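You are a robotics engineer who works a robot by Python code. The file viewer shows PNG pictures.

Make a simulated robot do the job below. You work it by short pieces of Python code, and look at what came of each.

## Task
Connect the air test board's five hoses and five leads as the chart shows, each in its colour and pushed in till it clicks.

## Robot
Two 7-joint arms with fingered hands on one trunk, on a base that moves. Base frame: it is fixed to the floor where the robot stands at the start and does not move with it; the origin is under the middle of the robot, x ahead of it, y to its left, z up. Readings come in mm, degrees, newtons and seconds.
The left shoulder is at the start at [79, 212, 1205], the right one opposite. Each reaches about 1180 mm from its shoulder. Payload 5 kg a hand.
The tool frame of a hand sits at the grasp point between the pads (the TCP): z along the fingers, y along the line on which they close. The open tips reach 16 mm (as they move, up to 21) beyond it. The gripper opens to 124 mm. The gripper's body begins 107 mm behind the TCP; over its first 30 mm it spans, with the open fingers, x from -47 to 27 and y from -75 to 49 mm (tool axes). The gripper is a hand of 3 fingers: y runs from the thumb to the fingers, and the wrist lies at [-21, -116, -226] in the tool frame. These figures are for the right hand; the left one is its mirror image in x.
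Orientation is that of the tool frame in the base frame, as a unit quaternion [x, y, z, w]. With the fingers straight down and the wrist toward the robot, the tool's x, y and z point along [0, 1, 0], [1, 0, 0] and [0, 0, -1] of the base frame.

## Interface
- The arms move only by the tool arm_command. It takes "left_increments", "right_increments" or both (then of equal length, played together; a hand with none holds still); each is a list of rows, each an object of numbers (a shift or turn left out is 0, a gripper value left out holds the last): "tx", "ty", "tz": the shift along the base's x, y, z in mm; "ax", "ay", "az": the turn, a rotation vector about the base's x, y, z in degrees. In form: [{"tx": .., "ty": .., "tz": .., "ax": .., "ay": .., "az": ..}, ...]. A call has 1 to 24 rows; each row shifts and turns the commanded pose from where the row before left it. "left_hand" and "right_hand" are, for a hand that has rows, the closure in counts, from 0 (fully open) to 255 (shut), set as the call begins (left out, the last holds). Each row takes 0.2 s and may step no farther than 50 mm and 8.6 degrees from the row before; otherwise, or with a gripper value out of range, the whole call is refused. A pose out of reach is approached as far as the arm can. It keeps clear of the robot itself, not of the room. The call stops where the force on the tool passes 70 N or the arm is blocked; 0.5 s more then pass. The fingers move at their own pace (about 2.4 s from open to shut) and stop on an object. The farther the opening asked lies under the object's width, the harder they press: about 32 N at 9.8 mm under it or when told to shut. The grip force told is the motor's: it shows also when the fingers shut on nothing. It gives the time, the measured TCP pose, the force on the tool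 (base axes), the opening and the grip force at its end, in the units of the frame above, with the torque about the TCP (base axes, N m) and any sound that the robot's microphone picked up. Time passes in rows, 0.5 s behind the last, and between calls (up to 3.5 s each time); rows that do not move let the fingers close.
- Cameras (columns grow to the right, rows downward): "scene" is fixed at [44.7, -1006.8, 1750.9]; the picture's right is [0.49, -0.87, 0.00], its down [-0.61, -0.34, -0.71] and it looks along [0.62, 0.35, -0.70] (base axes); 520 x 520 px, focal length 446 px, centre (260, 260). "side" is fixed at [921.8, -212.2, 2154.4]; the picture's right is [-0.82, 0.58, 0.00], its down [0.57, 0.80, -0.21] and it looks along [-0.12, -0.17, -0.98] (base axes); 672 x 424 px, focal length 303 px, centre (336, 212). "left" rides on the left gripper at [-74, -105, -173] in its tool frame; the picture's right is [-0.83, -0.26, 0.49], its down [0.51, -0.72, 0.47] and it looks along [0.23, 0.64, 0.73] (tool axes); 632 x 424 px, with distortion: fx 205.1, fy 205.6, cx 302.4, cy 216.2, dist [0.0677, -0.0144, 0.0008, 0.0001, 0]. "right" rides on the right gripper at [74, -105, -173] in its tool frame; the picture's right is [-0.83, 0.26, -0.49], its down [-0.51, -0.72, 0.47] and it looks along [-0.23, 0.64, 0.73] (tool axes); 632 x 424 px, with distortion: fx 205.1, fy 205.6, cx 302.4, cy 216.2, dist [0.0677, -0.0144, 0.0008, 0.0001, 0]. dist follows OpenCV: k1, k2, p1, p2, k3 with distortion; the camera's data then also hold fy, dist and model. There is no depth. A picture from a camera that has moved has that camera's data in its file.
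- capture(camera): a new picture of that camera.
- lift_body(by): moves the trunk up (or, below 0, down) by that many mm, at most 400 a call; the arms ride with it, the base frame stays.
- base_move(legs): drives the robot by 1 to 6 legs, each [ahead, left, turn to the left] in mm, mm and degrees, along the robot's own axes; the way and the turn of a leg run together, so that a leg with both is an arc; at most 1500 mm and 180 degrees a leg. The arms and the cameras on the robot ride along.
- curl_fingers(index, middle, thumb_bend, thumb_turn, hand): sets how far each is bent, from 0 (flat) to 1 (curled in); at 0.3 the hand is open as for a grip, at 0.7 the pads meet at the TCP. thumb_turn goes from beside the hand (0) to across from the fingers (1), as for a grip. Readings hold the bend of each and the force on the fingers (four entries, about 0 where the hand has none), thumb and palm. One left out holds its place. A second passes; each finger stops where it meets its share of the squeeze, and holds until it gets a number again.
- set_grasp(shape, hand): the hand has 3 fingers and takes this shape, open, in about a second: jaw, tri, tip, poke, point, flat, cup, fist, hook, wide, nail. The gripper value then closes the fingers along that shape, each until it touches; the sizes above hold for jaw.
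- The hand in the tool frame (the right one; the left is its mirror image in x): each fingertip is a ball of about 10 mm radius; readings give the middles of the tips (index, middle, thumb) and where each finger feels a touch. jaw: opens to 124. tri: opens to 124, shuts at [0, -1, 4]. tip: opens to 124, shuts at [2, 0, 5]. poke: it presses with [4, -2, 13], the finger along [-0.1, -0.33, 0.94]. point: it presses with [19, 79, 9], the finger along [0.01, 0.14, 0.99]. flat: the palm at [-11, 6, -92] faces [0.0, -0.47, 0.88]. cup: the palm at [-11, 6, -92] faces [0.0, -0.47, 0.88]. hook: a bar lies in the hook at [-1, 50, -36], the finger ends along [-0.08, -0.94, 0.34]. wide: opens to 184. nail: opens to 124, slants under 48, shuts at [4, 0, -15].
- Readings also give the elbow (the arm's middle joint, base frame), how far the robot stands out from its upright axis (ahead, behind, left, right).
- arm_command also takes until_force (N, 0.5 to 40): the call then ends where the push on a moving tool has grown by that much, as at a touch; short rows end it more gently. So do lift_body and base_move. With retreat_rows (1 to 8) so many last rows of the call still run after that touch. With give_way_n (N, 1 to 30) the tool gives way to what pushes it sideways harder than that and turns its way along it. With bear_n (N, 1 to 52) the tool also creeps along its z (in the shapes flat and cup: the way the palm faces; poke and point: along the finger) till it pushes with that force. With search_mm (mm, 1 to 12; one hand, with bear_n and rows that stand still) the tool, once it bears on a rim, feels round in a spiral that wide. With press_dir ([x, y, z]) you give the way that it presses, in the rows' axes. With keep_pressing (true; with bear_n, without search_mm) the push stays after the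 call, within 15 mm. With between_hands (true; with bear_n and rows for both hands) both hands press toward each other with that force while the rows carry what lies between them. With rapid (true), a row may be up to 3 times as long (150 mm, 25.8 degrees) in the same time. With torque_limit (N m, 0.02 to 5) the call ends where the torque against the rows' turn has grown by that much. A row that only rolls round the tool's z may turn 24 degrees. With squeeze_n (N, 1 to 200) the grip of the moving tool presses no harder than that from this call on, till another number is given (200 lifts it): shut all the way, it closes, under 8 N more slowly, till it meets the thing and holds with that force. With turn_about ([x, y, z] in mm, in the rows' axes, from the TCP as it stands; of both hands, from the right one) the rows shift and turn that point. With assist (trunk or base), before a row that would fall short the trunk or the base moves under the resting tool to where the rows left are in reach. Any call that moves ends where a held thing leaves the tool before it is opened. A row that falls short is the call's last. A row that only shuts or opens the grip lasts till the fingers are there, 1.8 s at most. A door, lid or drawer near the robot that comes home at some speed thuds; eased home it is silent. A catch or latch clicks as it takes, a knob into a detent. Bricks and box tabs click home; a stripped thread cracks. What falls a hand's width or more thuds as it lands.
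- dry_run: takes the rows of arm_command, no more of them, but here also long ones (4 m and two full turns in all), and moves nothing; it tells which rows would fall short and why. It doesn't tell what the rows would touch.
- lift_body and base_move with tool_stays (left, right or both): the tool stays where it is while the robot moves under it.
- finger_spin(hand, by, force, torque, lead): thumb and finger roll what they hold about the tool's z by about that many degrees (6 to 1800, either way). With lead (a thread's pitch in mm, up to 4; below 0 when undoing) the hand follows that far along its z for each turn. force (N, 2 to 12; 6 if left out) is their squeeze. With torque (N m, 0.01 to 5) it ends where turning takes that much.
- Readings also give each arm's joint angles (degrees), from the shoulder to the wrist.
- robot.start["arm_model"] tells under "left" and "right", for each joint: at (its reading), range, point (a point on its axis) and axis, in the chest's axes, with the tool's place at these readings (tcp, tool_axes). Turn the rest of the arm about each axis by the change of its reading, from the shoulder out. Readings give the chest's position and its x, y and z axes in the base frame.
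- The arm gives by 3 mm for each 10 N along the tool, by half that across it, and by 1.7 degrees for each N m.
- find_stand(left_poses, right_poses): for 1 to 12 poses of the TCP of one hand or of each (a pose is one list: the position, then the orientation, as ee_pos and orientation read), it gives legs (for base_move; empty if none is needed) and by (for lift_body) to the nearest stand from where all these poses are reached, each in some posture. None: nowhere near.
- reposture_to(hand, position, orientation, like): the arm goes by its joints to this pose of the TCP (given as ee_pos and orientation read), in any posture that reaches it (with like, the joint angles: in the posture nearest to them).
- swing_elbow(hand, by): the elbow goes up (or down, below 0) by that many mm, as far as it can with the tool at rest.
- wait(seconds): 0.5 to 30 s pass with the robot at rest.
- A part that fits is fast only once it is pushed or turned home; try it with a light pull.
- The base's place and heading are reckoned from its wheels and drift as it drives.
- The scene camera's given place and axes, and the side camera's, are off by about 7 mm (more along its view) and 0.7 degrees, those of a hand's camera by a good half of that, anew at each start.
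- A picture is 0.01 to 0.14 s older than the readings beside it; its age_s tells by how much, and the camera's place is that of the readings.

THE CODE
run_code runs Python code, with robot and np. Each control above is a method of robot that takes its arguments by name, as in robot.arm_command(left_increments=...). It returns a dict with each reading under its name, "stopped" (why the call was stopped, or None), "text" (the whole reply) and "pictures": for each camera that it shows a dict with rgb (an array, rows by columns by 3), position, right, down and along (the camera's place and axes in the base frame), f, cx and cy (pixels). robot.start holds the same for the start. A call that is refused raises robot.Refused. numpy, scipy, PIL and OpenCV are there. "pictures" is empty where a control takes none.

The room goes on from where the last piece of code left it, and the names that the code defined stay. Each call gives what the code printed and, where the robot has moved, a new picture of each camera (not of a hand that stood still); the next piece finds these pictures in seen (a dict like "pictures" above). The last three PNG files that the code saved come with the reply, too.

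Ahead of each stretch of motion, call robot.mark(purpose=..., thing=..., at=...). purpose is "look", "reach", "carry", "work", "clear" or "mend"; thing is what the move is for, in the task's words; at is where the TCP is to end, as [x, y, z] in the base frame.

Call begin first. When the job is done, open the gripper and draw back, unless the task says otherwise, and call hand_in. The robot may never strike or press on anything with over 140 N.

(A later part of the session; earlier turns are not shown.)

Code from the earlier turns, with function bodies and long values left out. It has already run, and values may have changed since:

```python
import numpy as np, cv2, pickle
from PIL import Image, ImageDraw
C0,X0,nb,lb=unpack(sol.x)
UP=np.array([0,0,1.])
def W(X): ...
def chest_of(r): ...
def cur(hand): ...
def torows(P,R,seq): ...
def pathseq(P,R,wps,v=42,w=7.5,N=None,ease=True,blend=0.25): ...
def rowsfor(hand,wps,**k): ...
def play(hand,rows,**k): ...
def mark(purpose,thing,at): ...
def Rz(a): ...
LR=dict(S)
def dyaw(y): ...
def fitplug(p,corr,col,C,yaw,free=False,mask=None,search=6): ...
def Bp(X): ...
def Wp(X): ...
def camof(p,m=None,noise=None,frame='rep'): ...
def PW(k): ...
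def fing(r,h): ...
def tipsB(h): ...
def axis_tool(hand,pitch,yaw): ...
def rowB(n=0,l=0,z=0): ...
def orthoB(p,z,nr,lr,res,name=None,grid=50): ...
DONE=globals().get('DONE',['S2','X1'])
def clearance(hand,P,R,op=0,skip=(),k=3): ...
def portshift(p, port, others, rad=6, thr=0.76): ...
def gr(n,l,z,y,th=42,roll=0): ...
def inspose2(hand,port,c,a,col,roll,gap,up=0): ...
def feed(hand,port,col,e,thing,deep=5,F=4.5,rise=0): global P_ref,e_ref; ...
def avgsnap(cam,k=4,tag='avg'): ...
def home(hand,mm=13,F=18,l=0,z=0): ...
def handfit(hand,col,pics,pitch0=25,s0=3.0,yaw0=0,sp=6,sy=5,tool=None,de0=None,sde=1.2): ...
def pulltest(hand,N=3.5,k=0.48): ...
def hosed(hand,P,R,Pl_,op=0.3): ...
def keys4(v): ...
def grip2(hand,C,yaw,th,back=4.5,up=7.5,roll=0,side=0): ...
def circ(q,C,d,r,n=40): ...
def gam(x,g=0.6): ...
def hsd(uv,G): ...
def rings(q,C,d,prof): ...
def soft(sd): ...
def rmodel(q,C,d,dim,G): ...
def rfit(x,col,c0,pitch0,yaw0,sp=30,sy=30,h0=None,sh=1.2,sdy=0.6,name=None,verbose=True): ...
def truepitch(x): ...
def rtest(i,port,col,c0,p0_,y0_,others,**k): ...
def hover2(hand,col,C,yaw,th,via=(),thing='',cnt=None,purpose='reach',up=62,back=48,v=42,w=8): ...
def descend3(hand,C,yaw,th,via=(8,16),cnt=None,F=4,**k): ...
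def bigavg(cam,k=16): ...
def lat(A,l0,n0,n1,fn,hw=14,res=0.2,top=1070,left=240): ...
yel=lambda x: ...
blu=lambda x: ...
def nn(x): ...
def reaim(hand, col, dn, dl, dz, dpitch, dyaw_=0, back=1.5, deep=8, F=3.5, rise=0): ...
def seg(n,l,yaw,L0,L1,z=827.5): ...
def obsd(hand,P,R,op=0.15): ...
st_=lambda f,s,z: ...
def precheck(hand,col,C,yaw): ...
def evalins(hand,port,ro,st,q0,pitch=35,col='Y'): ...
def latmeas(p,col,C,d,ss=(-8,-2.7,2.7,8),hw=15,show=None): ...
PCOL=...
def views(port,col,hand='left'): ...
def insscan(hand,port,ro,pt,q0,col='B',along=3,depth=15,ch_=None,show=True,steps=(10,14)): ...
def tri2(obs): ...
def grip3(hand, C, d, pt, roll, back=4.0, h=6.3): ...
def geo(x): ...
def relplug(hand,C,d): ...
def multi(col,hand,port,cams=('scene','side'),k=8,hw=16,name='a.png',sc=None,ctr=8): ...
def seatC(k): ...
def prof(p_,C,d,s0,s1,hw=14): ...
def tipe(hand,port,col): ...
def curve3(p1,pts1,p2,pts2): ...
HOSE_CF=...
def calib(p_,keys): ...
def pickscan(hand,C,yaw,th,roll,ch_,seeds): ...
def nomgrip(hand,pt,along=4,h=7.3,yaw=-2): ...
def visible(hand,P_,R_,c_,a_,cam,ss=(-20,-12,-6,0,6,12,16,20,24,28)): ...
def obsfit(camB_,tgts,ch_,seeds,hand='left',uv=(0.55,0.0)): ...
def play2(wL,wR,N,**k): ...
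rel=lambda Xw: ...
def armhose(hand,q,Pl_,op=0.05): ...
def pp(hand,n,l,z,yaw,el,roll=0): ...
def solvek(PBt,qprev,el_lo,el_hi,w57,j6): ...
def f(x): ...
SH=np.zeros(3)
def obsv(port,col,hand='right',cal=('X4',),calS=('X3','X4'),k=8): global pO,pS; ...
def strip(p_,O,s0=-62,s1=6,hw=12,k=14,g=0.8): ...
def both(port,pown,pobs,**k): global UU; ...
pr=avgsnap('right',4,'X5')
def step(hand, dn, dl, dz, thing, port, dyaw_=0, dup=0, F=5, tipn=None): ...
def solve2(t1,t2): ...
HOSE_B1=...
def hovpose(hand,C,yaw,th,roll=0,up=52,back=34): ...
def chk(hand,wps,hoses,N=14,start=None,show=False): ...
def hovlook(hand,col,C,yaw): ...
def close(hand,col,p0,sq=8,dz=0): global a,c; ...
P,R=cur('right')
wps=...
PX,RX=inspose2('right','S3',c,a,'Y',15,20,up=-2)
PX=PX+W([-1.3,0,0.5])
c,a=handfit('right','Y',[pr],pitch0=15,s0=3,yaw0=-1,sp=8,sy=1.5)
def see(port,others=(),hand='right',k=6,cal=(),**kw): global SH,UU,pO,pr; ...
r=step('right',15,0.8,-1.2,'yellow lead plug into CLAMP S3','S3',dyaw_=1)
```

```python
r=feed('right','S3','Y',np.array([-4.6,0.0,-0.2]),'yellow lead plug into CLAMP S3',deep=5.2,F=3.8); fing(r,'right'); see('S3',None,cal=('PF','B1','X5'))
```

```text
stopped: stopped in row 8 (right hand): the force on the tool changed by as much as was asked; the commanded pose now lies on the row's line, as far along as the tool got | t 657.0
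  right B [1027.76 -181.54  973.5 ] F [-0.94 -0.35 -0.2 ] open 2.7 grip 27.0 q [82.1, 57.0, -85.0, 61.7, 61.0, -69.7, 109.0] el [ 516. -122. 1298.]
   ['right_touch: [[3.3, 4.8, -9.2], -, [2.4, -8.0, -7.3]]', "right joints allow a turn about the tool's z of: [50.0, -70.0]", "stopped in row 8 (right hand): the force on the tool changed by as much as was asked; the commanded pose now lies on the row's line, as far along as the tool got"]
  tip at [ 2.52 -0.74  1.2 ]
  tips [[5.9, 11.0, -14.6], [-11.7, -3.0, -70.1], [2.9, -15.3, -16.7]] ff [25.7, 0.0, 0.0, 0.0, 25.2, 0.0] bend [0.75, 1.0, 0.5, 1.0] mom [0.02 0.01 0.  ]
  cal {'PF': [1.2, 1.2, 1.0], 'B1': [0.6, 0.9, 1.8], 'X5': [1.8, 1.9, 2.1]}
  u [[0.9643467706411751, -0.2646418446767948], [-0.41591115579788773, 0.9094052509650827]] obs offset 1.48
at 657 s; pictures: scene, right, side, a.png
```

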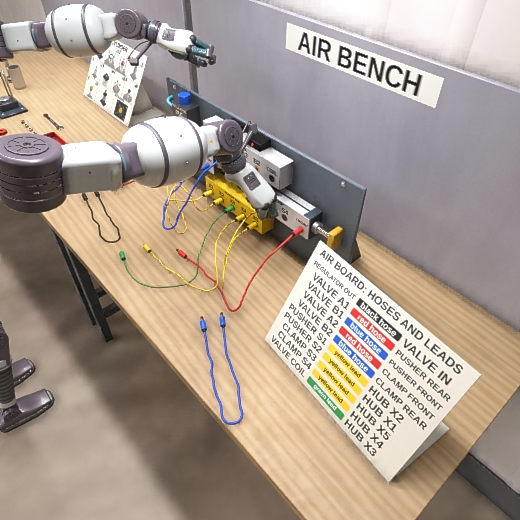

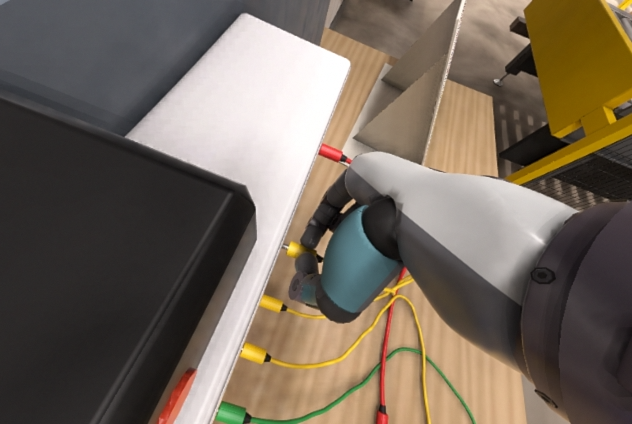

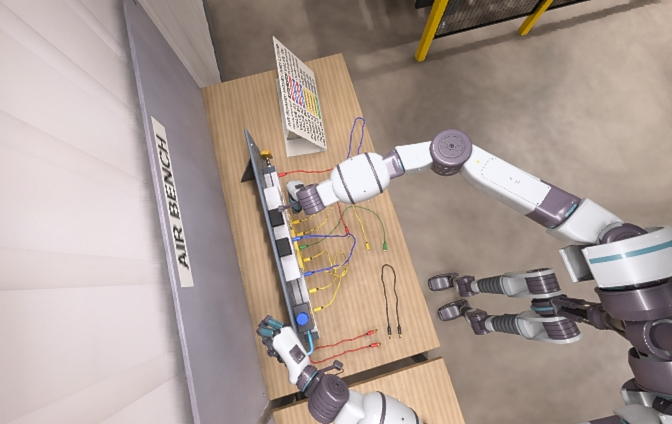

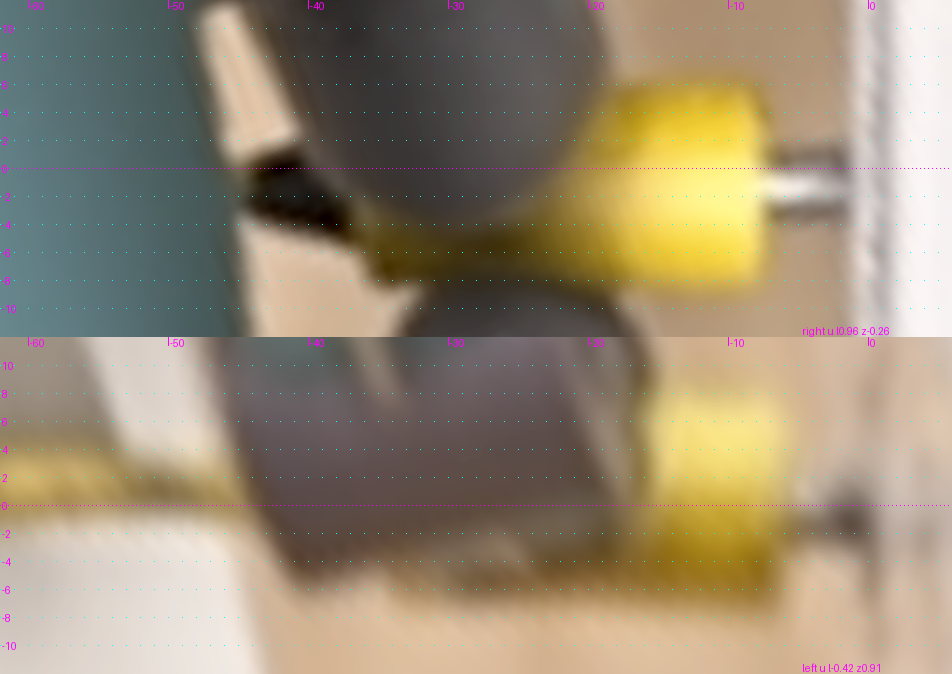

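```python
ok=home('right',13.2,17,l=0.9,z=-0.4); print(ok); see('S3',None,cal=('PF','B1','X5'))
```

```text
stopped: None | t 661.2
  right B [1035.76 -182.37  973.9 ] F [-12.96   2.06  -1.2 ] open 2.4 grip 32.1 q [82.2, 55.5, -84.7, 59.2, 61.0, -69.6, 108.1] el [ 525. -117. 1297.]
   ['right_touch: [[4.2, 4.3, -8.7], -, [3.1, -9.1, -7.5]]', "right joints allow a turn about the tool's z of: [40.0, -70.0]", 'heard: snap']
  tip at [10.52 -1.56  1.6 ]
  tips [[5.5, 9.9, -13.7], [-11.7, -3.0, -70.1], [1.6, -16.9, -15.7]] ff [29.3, 0.0, 0.0, 0.1, 30.0, 0.0] bend [0.75, 1.0, 0.5, 1.0] mom [-0.03 -0.13  0.  ]
True
  cal {'PF': [-0.0, -0.2, -0.3], 'B1': [-1.2, -0.6, 0.2], 'X5': [-0.1, -0.2, -0.1]}
  u [[0.9659213450512697, -0.2588357687305717], [-0.4195268716028365, 0.9077429173522298]] obs offset -0.21
at 661 s; pictures: scene, right, side, a.png
```

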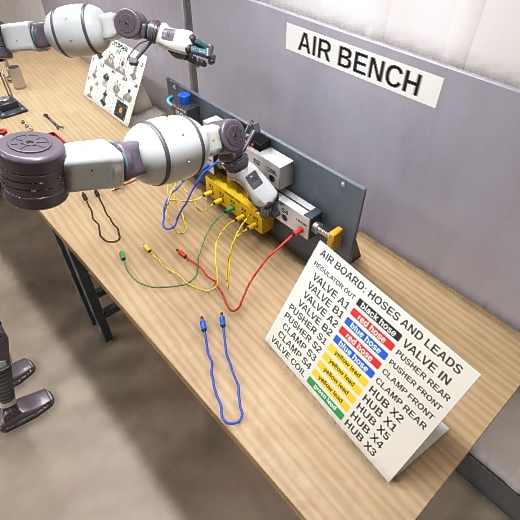

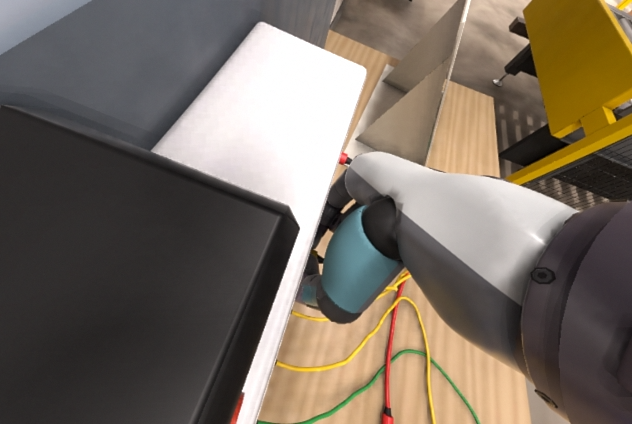

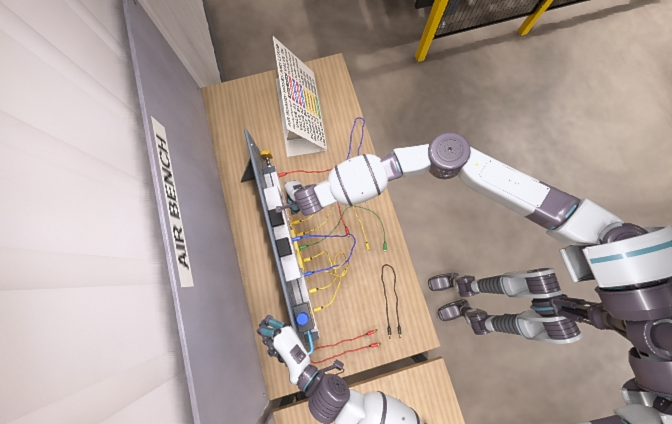

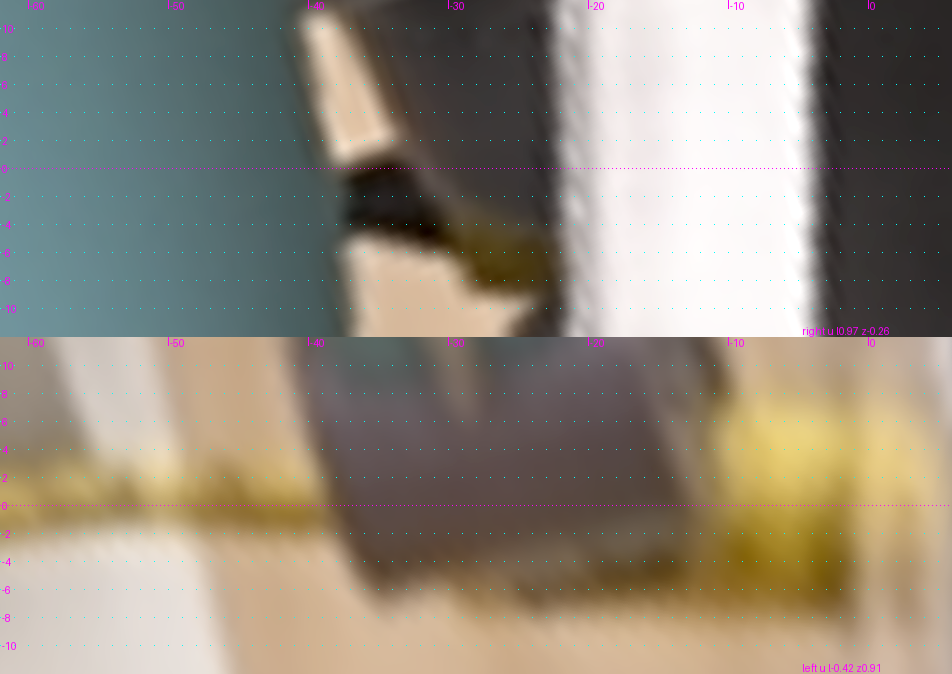

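```python
ok=pulltest('right',k=0.5)
if ok: DONE.append('S3')
ch=chest_of(LR); pS=bigavg('side',8); pC=bigavg('scene',6)
C_,y_,s=fitplug(camof(pS),None,'Y',Wp([769,19,827.5]),89,search=10); print(Bp(C_),y_,s)
orthoB(pS,827.5,(620,1120),(-480,480),1.0,'a.png')
for th in (12,18,26,34):
    for ro in (-4,-8):
        for dy in (0,-10):
            Pg,Rg=grip2('right',C_,y_+dy,th,back=5,up=5.8,roll=ro); print(th,ro,dy,hosed('right',Pg,Rg,HOSE_B1,0.17),obsd('right',Pg,Rg,0.17)[1])
```

```text
stopped: None | t 663.1
  right B [1033.83 -179.79  972.4 ] F [ 2.95 -0.17  0.1 ] open 3.8 grip 25.2 q [82.0, 56.0, -84.4, 60.1, 61.2, -70.0, 108.2] el [ 522. -115. 1298.]
   ['right_touch: [[5.5, 4.1, -11.4], -, [2.4, -9.3, -7.5]]', "right joints allow a turn about the tool's z of: [50.0, -70.0]"]
  PULL held 2.949754028965634
[769.52  20.48 827.5 ] 89.9525304818491 0.9138054053216118
12 -4 0 (-1, 'palm') 2.6
12 -4 -10 (3, 'index') 2.6
12 -8 0 (5, 'palm') 1.4
12 -8 -10 (7, 'index') 1.4
18 -4 0 (-1, 'palm') 2.4
18 -4 -10 (2, 'index') 2.4
18 -8 0 (4, 'palm') 1.3
18 -8 -10 (5, 'index') 1.3
26 -4 0 (-2, 'index') 2.2
26 -4 -10 (3, 'index') 2.2
26 -8 0 (2, 'index') 1.1
26 -8 -10 (5, 'index') 1.1
34 -4 0 (0, 'index') 1.9
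34 -4 -10 (7, 'index') 1.9
34 -8 0 (2, 'index') 0.8
34 -8 -10 (9, 'index') 0.8
at 663 s; pictures: scene, side, a.png
```

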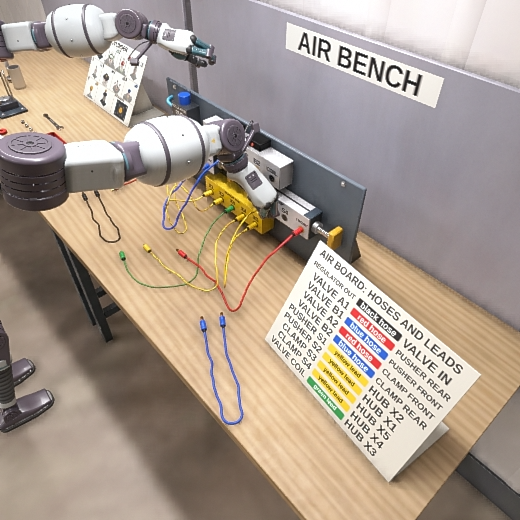

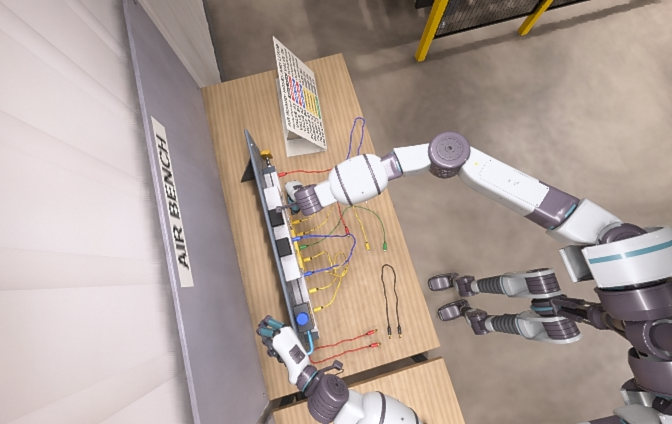

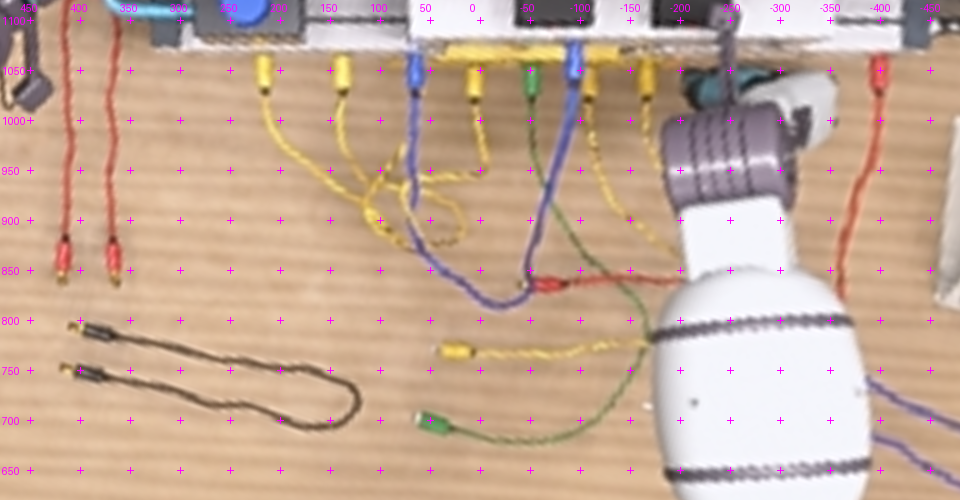

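```python
P,R=cur('right'); out_=[(P-R[:,2]*22-nb*10,R),(P-R[:,2]*40-nb*55,R)]
Hv,Gp=hovpose('right',C_,y_-4,20,roll=-6,up=50,back=10); Hv=(Hv[0]-nb*24,Hv[1])
via=[gr(840,-190,1030,35,20,8),gr(742,-70,985,72,20,-2)]
o=chk('right',out_+via+[Hv,Gp],[HOSE_B1,HOSE_CF],N=20); print([(x[1].tolist(),x[2][4:].tolist(),armhose('right',x[2],HOSE_B1,0.2)[0]) for x in o[-7:]])
if o[-1][3]<1:
    mark('clear','yellow lead plug',out_[1][0])
    r=play('right',[rowB(1.2),rowB(0)]+torows(P,R,pathseq(P,R,out_,v=16)),right_hand=206,until_force=12)
    mark('reach','yellow lead plug for CLAMP S4',Gp[0])
    r=play('right',rowsfor('right',via+[Hv],v=38,w=7)); C,y_=hovlook('right','Y',C_,y_)
```

```text
worst ((35, 'clamp', 'index'), array([1004., -208.,  993.]), array([ 83.,  60., -84.,  67.,  61., -72., 110.]), np.float64(0.0), array([ 490., -162., 1306.]))
  end ((64, 'table', 'palm'), array([773.,  17., 817.]), array([ 61.,  79., -96., 104.,   6., -12., 101.]), np.float64(0.0), array([ 329., -227., 1294.])) max err 0.0
  hoses [(0, 'index'), (77, 'index')] margin 28 camarm (-57, 91) every row is in reach
[([749.0, -76.0, 985.0], [52.0, -27.0, 70.0], 99), ([743.0, -55.0, 962.0], [47.0, -23.0, 70.0], 75), ([745.0, -36.0, 934.0], [40.0, -19.0, 74.0], 57), ([746.0, -18.0, 906.0], [32.0, -16.0, 80.0], 37), ([749.0, -0.0, 877.0], [21.0, -14.0, 87.0], 15), ([759.0, 11.0, 847.0], [12.0, -13.0, 96.0], 8), ([773.0, 17.0, 817.0], [6.0, -12.0, 101.0], 0)]
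stopped: None | t 667.2
  right B [ 967.66 -192.23 1010.3 ] F [0.  0.  0.2] open 24.9 grip 0.1 q [82.9, 66.0, -84.3, 74.6, 61.0, -73.5, 111.8] el [ 456. -162. 1320.]
   ["right joints allow a turn about the tool's z of: [80.0, -70.0]"]
stopped: None | t 670.9
  right B [755.79  30.11 867.6 ] F [ 0.23  0.52 -0.6 ] open 24.9 grip 0.2 q [65.5, 84.9, -98.0, 110.4, 18.1, -12.8, 89.2] el [ 301. -214. 1331.]
   ["right joints allow a turn about the tool's z of: [140.0, -10.0]"]
plug [766.45  23.64 827.5 ] 90.6 170
at 671 s; pictures: scene, right, side, a.png
```

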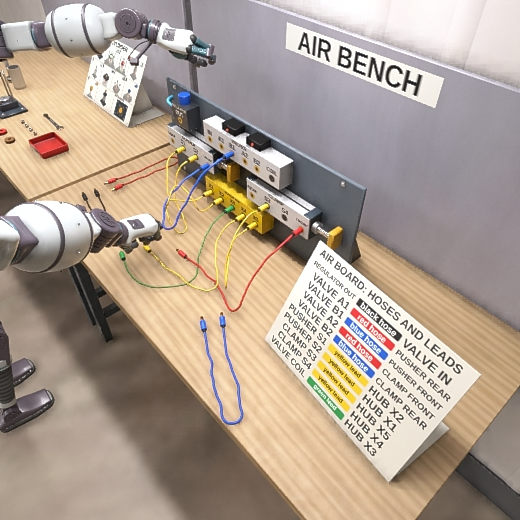

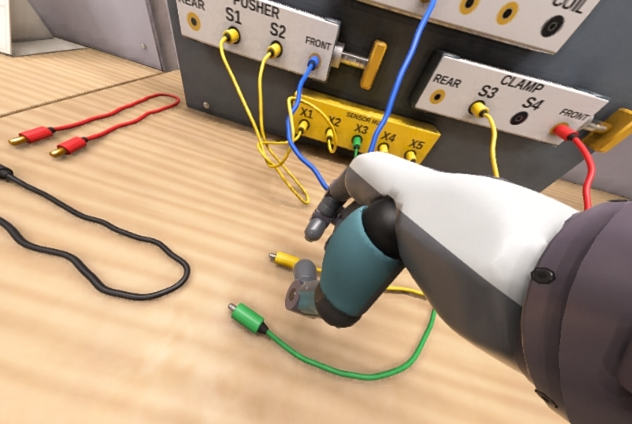

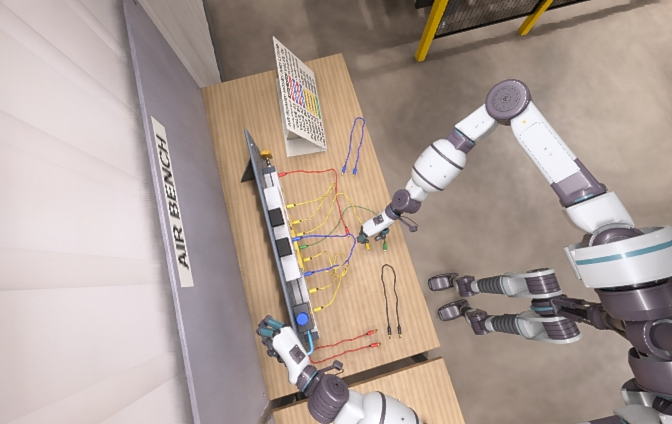

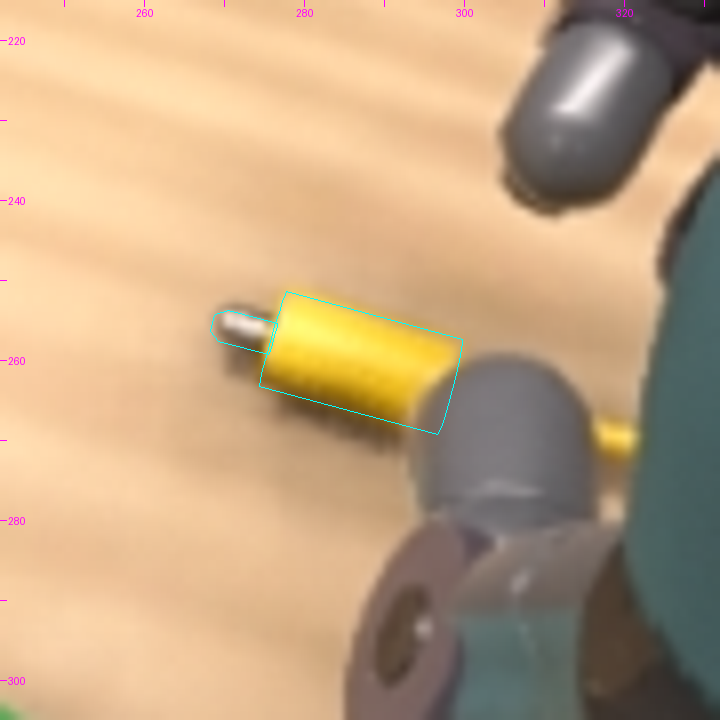

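```python
COL='Y'; C2,y2=descend3('right',C,y_-2,20,via=(4,16),back=5.0,up=5.5,roll=-5.5,side=1.0); relplug('right',C2,dyaw(y2))
```

```text
stopped: None | t 673.6
  right B [771.93  42.29 818.1 ] F [-0.73  0.79  0.5 ] open 24.9 grip 0.0 q [60.8, 79.0, -95.7, 103.9, 15.0, -10.1, 90.1] el [ 332. -203. 1295.]
   ["right joints allow a turn about the tool's z of: [150.0, -330.0]"]
  off [-2.55 -0.2   0.2 ] tips [[786.9, 19.1, 834.8], [757.4, -10.9, 867.1], [741.9, 17.0, 831.5]] ff [0.1, 0.0, 0.0, 0.0, 0.1, 0.0]
  plug [765.5  24.  827.5] 89.3 balls: behind 6.0 left 1.1 up 5.6
  along 6.0 h 5.7 dy 0.5 pitch 19.8
at 674 s; pictures: scene, right, side, a.png
```

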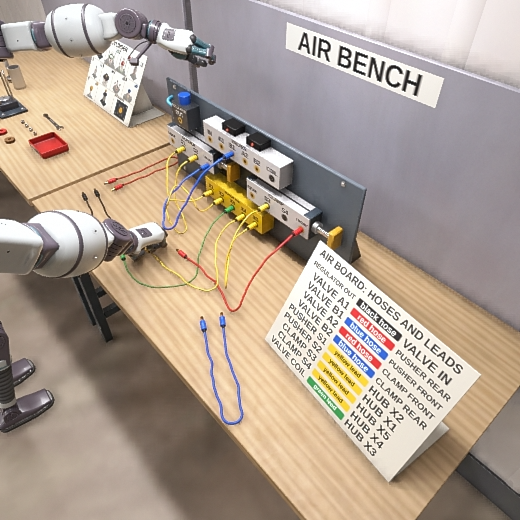

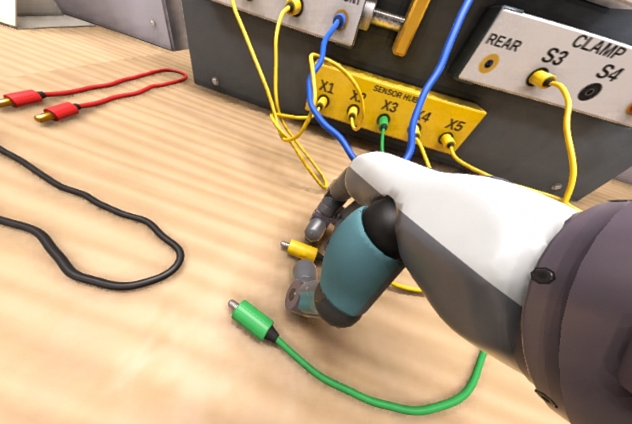

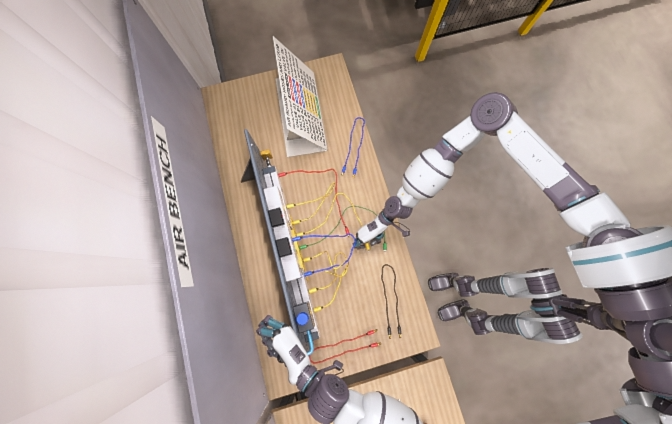

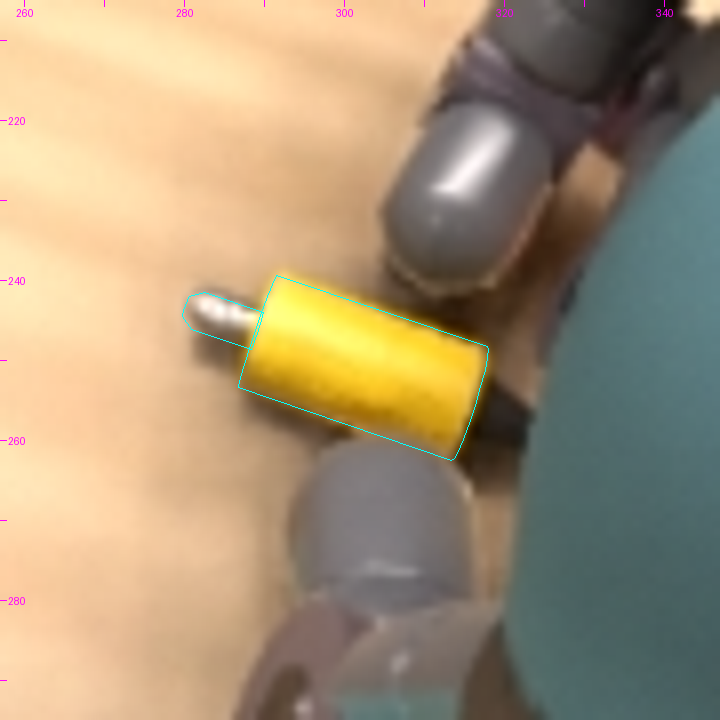

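```python
close('right','Y',20)
ch=chest_of(LR); P,R=cur('right'); a=axis_tool('right',19,-1); PX,RX=inspose2('right','S4',c,a,'Y',7,20,up=-1); PX=PX+W([-1.0,0.5,0])
wps=[(P+UP*32-nb*20,R),pp('right',728,-55,980,68,12,0),pp('right',770,-200,1060,30,10,6),pp('right',890,-272,1025,6,3,7),(PX,RX)]
o=chk('right',wps,[HOSE_B1,HOSE_CF],N=14); print(clearance('right',PX+nb*32,RX,0,skip=('S4',),k=4),clearance('right',PX+nb*32,RX,0.12,skip=('S4',),k=3))
```

```text
stopped: None | t 675.1
  right B [771.7   42.31 817.8 ] F [-0.05 -0.44  0.3 ] open 7.7 grip 8.2 q [60.6, 79.0, -95.6, 103.9, 14.8, -10.1, 90.2] el [ 333. -204. 1295.]
   ['left_mean force: [0.04, -0.04, -0.13]', 'right_mean force: [-0.06, -0.15, 0.11]', 'right_touch: [[3.3, 4.4, -9.6], -, [4.2, -8.7, -12.3]]', "right joints allow a turn about the tool's z of: [150.0, -330.0]"]
  tips [[7.0, 11.9, -13.7], [-12.6, -4.4, -60.5], [2.9, -17.2, -16.8]] ff [5.7, 0.0, 0.0, 0.0, 5.5, 0.1] bend [0.74, 0.95, 0.5, 1.0] mom [-0.03 -0.   -0.03]
  tips [[776.7, 21.1, 834.1], [756.3, -12.7, 869.8], [747.5, 16.8, 832.9]]
in hand: centre [ 7.35 -2.39 -6.72] pitch 19.2 yaw -3.5 along 5.1 dy 0.57 h 7.3 (prior 7.3) score 236
  worst ((32, 'sol', 'cam'), array([1001., -276.,  973.]), array([ 81.,  61., -87.,  63.,  53., -66., 112.]), np.float64(0.0), array([ 484., -164., 1301.]))
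  end ((32, 'sol', 'cam'), array([1001., -276.,  973.]), array([ 81.,  61., -87.,  63.,  53., -66., 112.]), np.float64(0.0), array([ 484., -164., 1301.])) max err 0.0
  hoses [(11, 'index'), (13, 'index')] margin 28 camarm (-106, 16) every row is in reach
[(6.9, 'clamp', 'index'), (9.0, 'CF', 'index'), (15.6, 'sol', 'cam'), (17.5, 'S3', 'thumb')] [(7.0, 'clamp', 'index'), (8.1, 'CF', 'index'), (15.6, 'sol', 'cam')]
at 675 s; pictures: scene, right, side, fit.png
```

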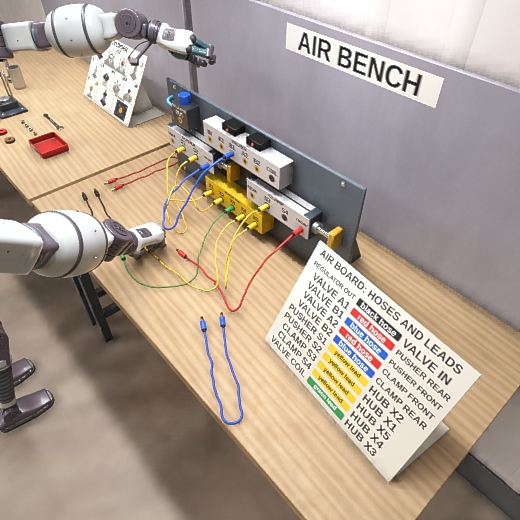

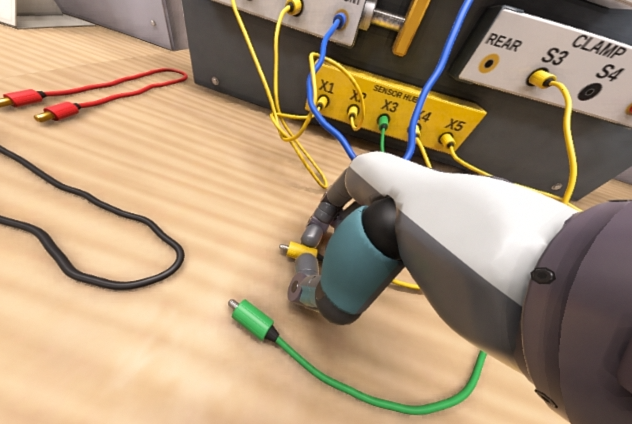

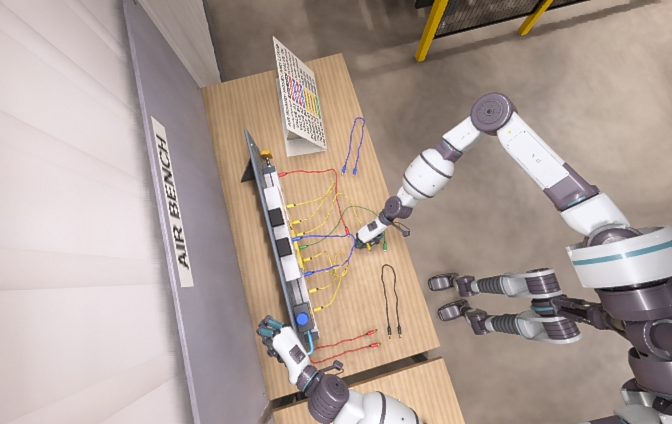

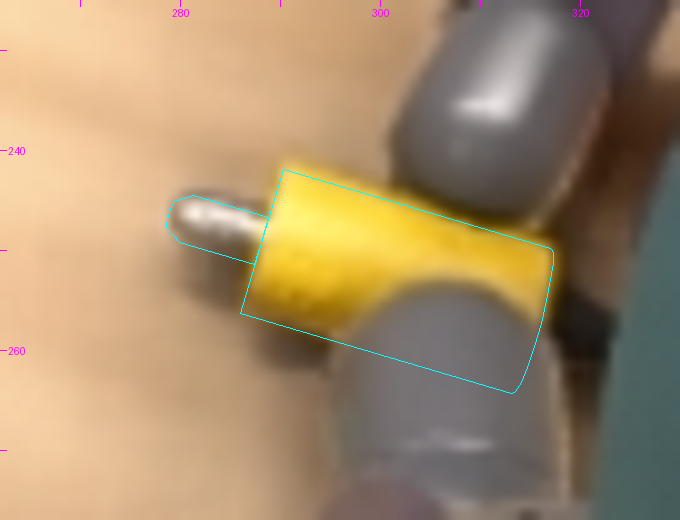

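```python
a=axis_tool('right',19,-2.5); PX,RX=inspose2('right','S4',c,a,'Y',7,22,up=-1); PX=PX+W([-1.0,1.0,0]); wps[-1]=(PX,RX)
mark('carry','yellow lead plug to CLAMP S4',PW('S4')-nb*15)
r=play('right',rowsfor('right',wps,v=30,w=6),right_hand=255,squeeze_n=200); fing(r,'right')
see('S4',('CR','A2','B2','COIL'),cal=('PF','S3','X5'),s0=-70); c,a=handfit('right','Y',[pr],pitch0=18,s0=3,yaw0=-2.5,sp=8,sy=1.5); print(tipe('right','S4','Y'))
```

```text
stopped: None | t 680.2
  right B [1005.72 -252.05  974.1 ] F [ 0.21  0.29 -0.3 ] open 3.9 grip 18.0 q [80.7, 60.5, -85.7, 63.0, 52.5, -67.6, 113.2] el [ 489. -142. 1297.]
   ['right_touch: [[3.8, 4.6, -8.4], -, [2.1, -8.8, -9.6]]', "right joints allow a turn about the tool's z of: [50.0, -70.0]"]
  tips [[5.3, 10.8, -13.9], [-12.5, -3.6, -70.8], [2.4, -16.3, -17.2]] ff [26.6, 0.0, 0.1, 0.1, 25.6, 0.1] bend [0.75, 1.0, 0.5, 1.0] mom [ 0.02  0.02 -0.01]
  board shift [-0.77 -0.18 -0.33] {'S4': [0.0, 0.1], 'COIL': [-0.1, -0.9]}
  cal {'PF': [-0.1, -0.3, -0.3], 'S3': [-2.6, -1.3, 0.3], 'X5': [-1.1, -0.5, 0.3]}
  u [[0.9175283527086762, -0.39767036849091897], [-0.3771410984938015, 0.9261558140112757]] obs offset -0.32
in hand: centre [ 7.6  -2.4  -7.22] pitch 17.5 yaw -0.8 along 6.1 dy 0.43 h 6.8 (prior 8.3) score 227
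(array([-20.39,   0.44,   2.52]), array([-2.11,  0.22]))
at 680 s; pictures: scene, right, side, a.png, fit.png
```

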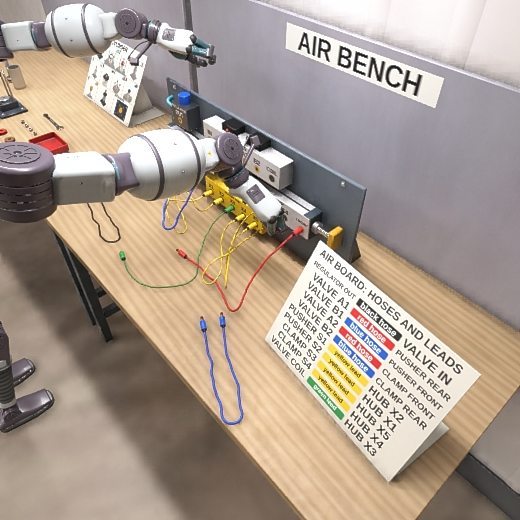

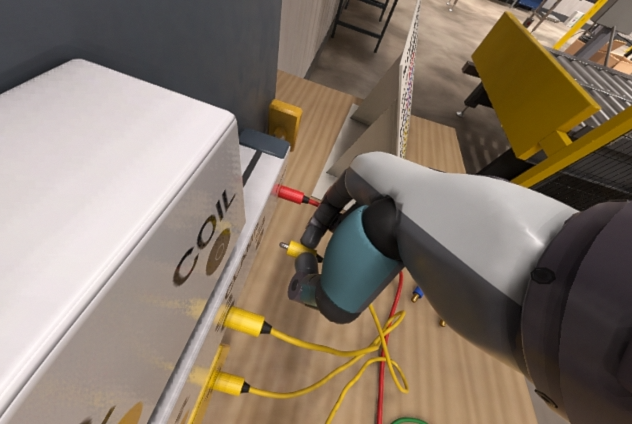

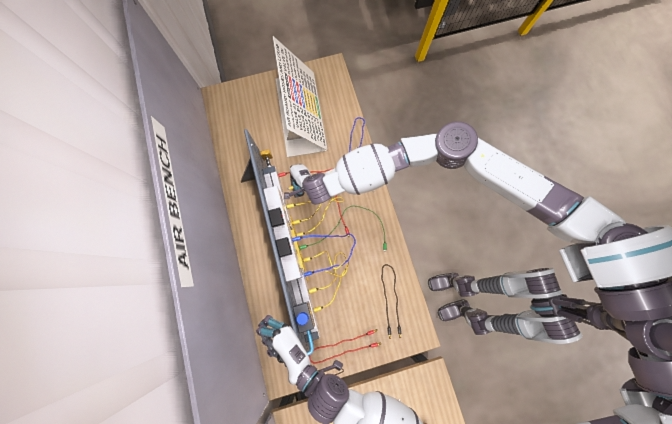

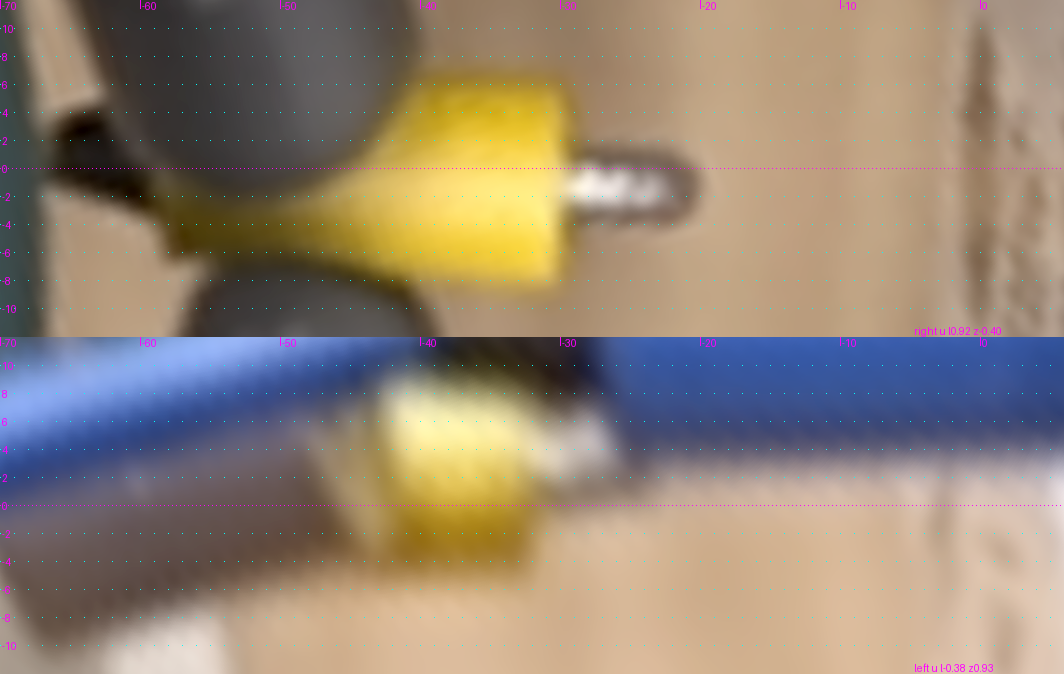

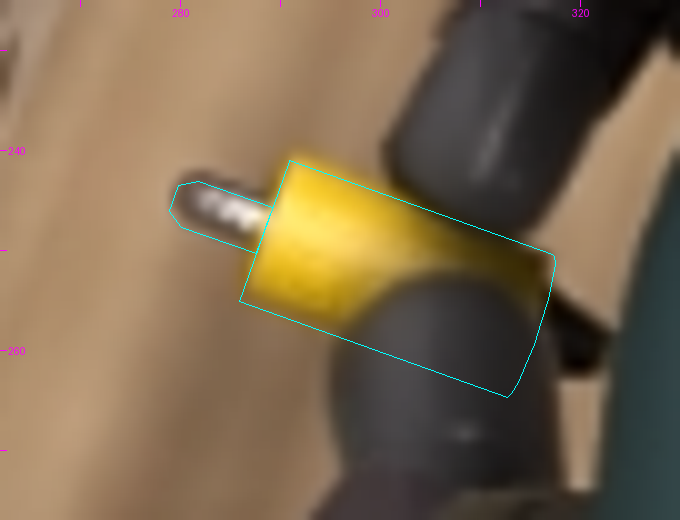

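```python
x=solve2(-1.15,2.5)
r=step('right',15,-x[0],-x[1],'yellow lead plug into CLAMP S4','S4',dyaw_=3.2,dup=0.5); see('S4',('CR','A2','B2','COIL'),cal=('PF','X5'))
```

```text
l,z [-0.1   2.66]
stopped: None | t 681.4
  right B [1020.9  -252.63  970.7 ] F [-1.09 -0.52 -0.9 ] open 4.0 grip 21.3 q [80.4, 59.1, -85.2, 59.9, 53.0, -64.5, 109.4] el [ 499. -136. 1293.]
   ['right_touch: [[4.3, 4.6, -10.4], -, [2.9, -10.0, -10.1]]', "right joints allow a turn about the tool's z of: [50.0, -60.0]"]
  moved [15.18 -0.58 -3.4 ] missed by [ 0.04  0.91 -0.49]
  board shift [ -0.07   0.62 -15.29] {'S4': [-0.1, 0.2], 'COIL': [0.4, -10.8]}
  cal {'PF': [-0.6, -0.8, -0.8], 'X5': [-1.7, -1.4, -0.8]}
  u [[0.9258059383939672, -0.37799915930391415], [-0.3776838560298515, 0.9259346115652133]] obs offset -0.99
at 682 s; pictures: scene, right, side, a.png
```

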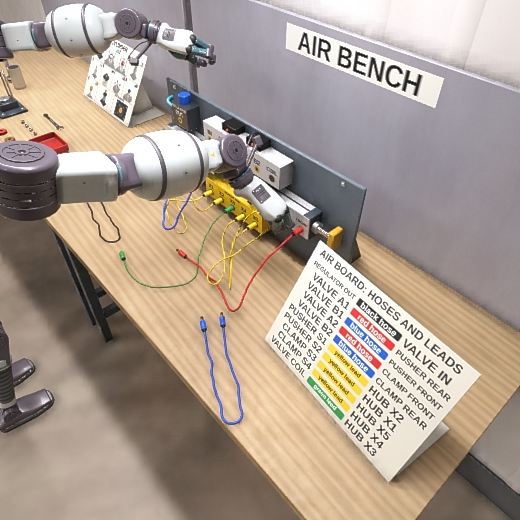

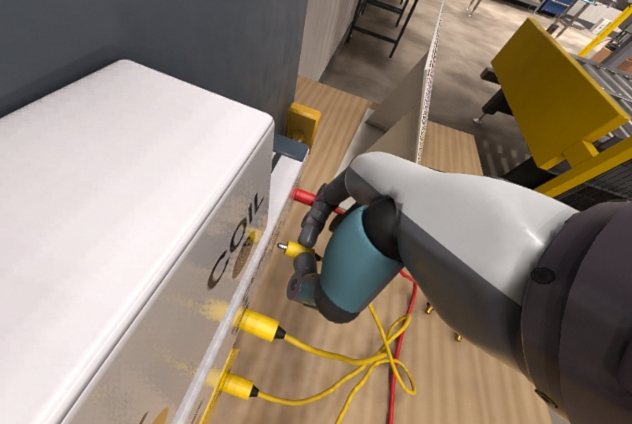

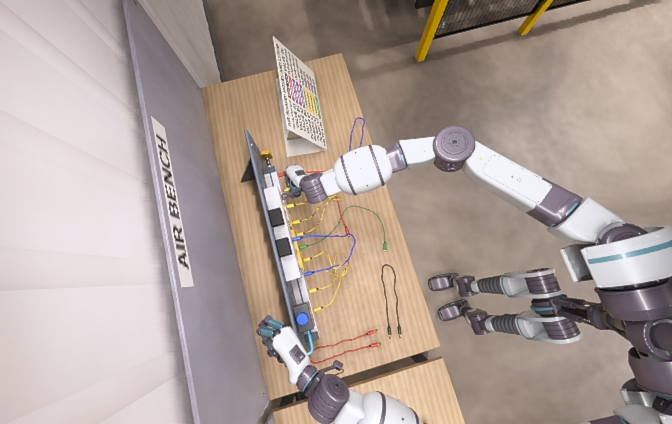

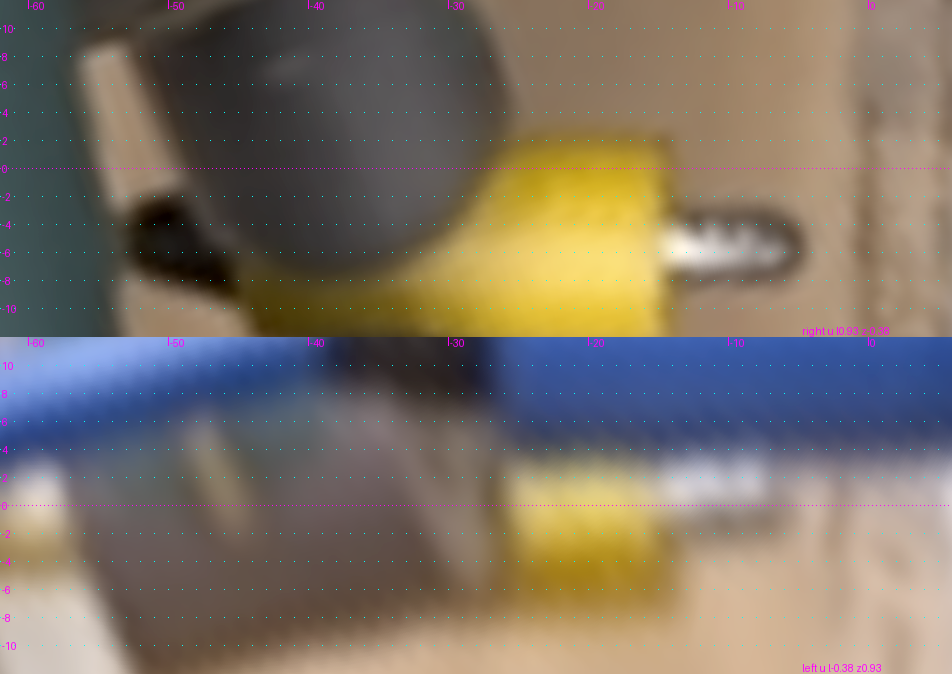

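```python
def see2(port,calo,cal,hand='right',k=6,fresh=True,**kw):
    global SH,pr,pO,UU
    if fresh: pr=avgsnap(hand,4,port); pO=bigavg('left' if hand=='right' else 'right',k)
    ims=[]; us=[]
    for p_,ks in ((pr,calo),(pO,cal)):
        _,u=strip(p_,PW(port),**kw); off=0
        if ks:
            v=[latmeas(p_,PCOL[k_],seatC(k_),nb,ss=(-8,-2.7,2.7,8))[3] for k_ in ks]; print('  cal',p_['cam'],{k_:np.round(x,1).tolist() for k_,x in zip(ks,v)}); off=float(np.mean([x[2:].mean() for x in v]))
        i,u=strip(p_,PW(port)+W([0,*(u*off)]),**kw); ims.append(i); us.append(u); print('   offset %.2f'%off,np.round(u,2))
    Image.fromarray(np.vstack(ims)).save('a.png'); UU=np.array(us)
SH=np.zeros(3); see2('S4',('S3','CF','X5'),('PF','X5'),fresh=False)
```

```text
cal right {'S3': [1.0, 0.8, 0.7, 0.6], 'CF': [-1.1, -1.0, -1.1, -1.1], 'X5': [0.4, 0.3, 0.5, 0.6]}
   offset 0.03 [ 0.91 -0.41]
  cal left {'PF': [-0.7, -0.6, -0.8, -0.8], 'X5': [-1.6, -1.7, -1.4, -0.8]}
   offset -0.99 [-0.38  0.93]
at 682 s; pictures: a.png
```

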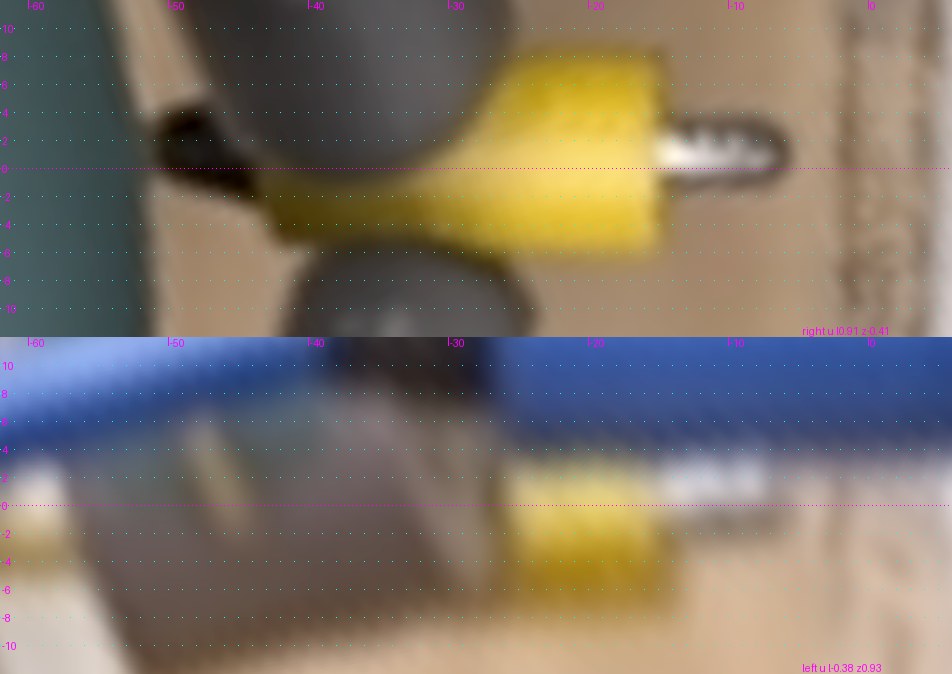

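```python
x=solve2(0.8,0.0)
r=feed('right','S4','Y',np.array([-4.6,x[0],x[1]]),'yellow lead plug into CLAMP S4',deep=5.2,F=3.8); fing(r,'right'); see2('S4',('S3','CF'),('PF','X5'))
```

```text
l,z [1.07 0.44]
stopped: stopped in row 8 (right hand): the force on the tool changed by as much as was asked; the commanded pose now lies on the row's line, as far along as the tool got | t 683.9
  right B [1026.76 -254.27  970.1 ] F [1.05 1.46 0.1 ] open 3.8 grip 31.7 q [80.3, 58.1, -84.8, 58.2, 53.0, -64.1, 108.6] el [ 506. -128. 1292.]
   ['right_touch: [[6.5, 4.6, -9.0], -, [4.7, -8.6, -9.7]]', "right joints allow a turn about the tool's z of: [40.0, -60.0]", "stopped in row 8 (right hand): the force on the tool changed by as much as was asked; the commanded pose now lies on the row's line, as far along as the tool got"]
  tip at [ 1.26 -0.57 -0.16]
  tips [[7.5, 9.2, -13.8], [-12.2, -3.4, -72.6], [5.0, -16.1, -15.7]] ff [27.0, 0.0, 0.0, 0.0, 29.1, 0.0] bend [0.75, 1.0, 0.5, 1.0] mom [-0.   -0.02  0.03]
  cal right {'S3': [0.6, 0.3, 0.1, -0.0], 'CF': [-2.4, -1.4, -1.4, -1.4]}
   offset -0.68 [ 0.91 -0.4 ]
  cal left {'PF': [-0.7, -0.5, -0.7, -0.7], 'X5': [-1.5, -1.5, -1.3, -0.6]}
   offset -0.84 [-0.38  0.93]
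at 684 s; pictures: scene, right, side, a.png
```

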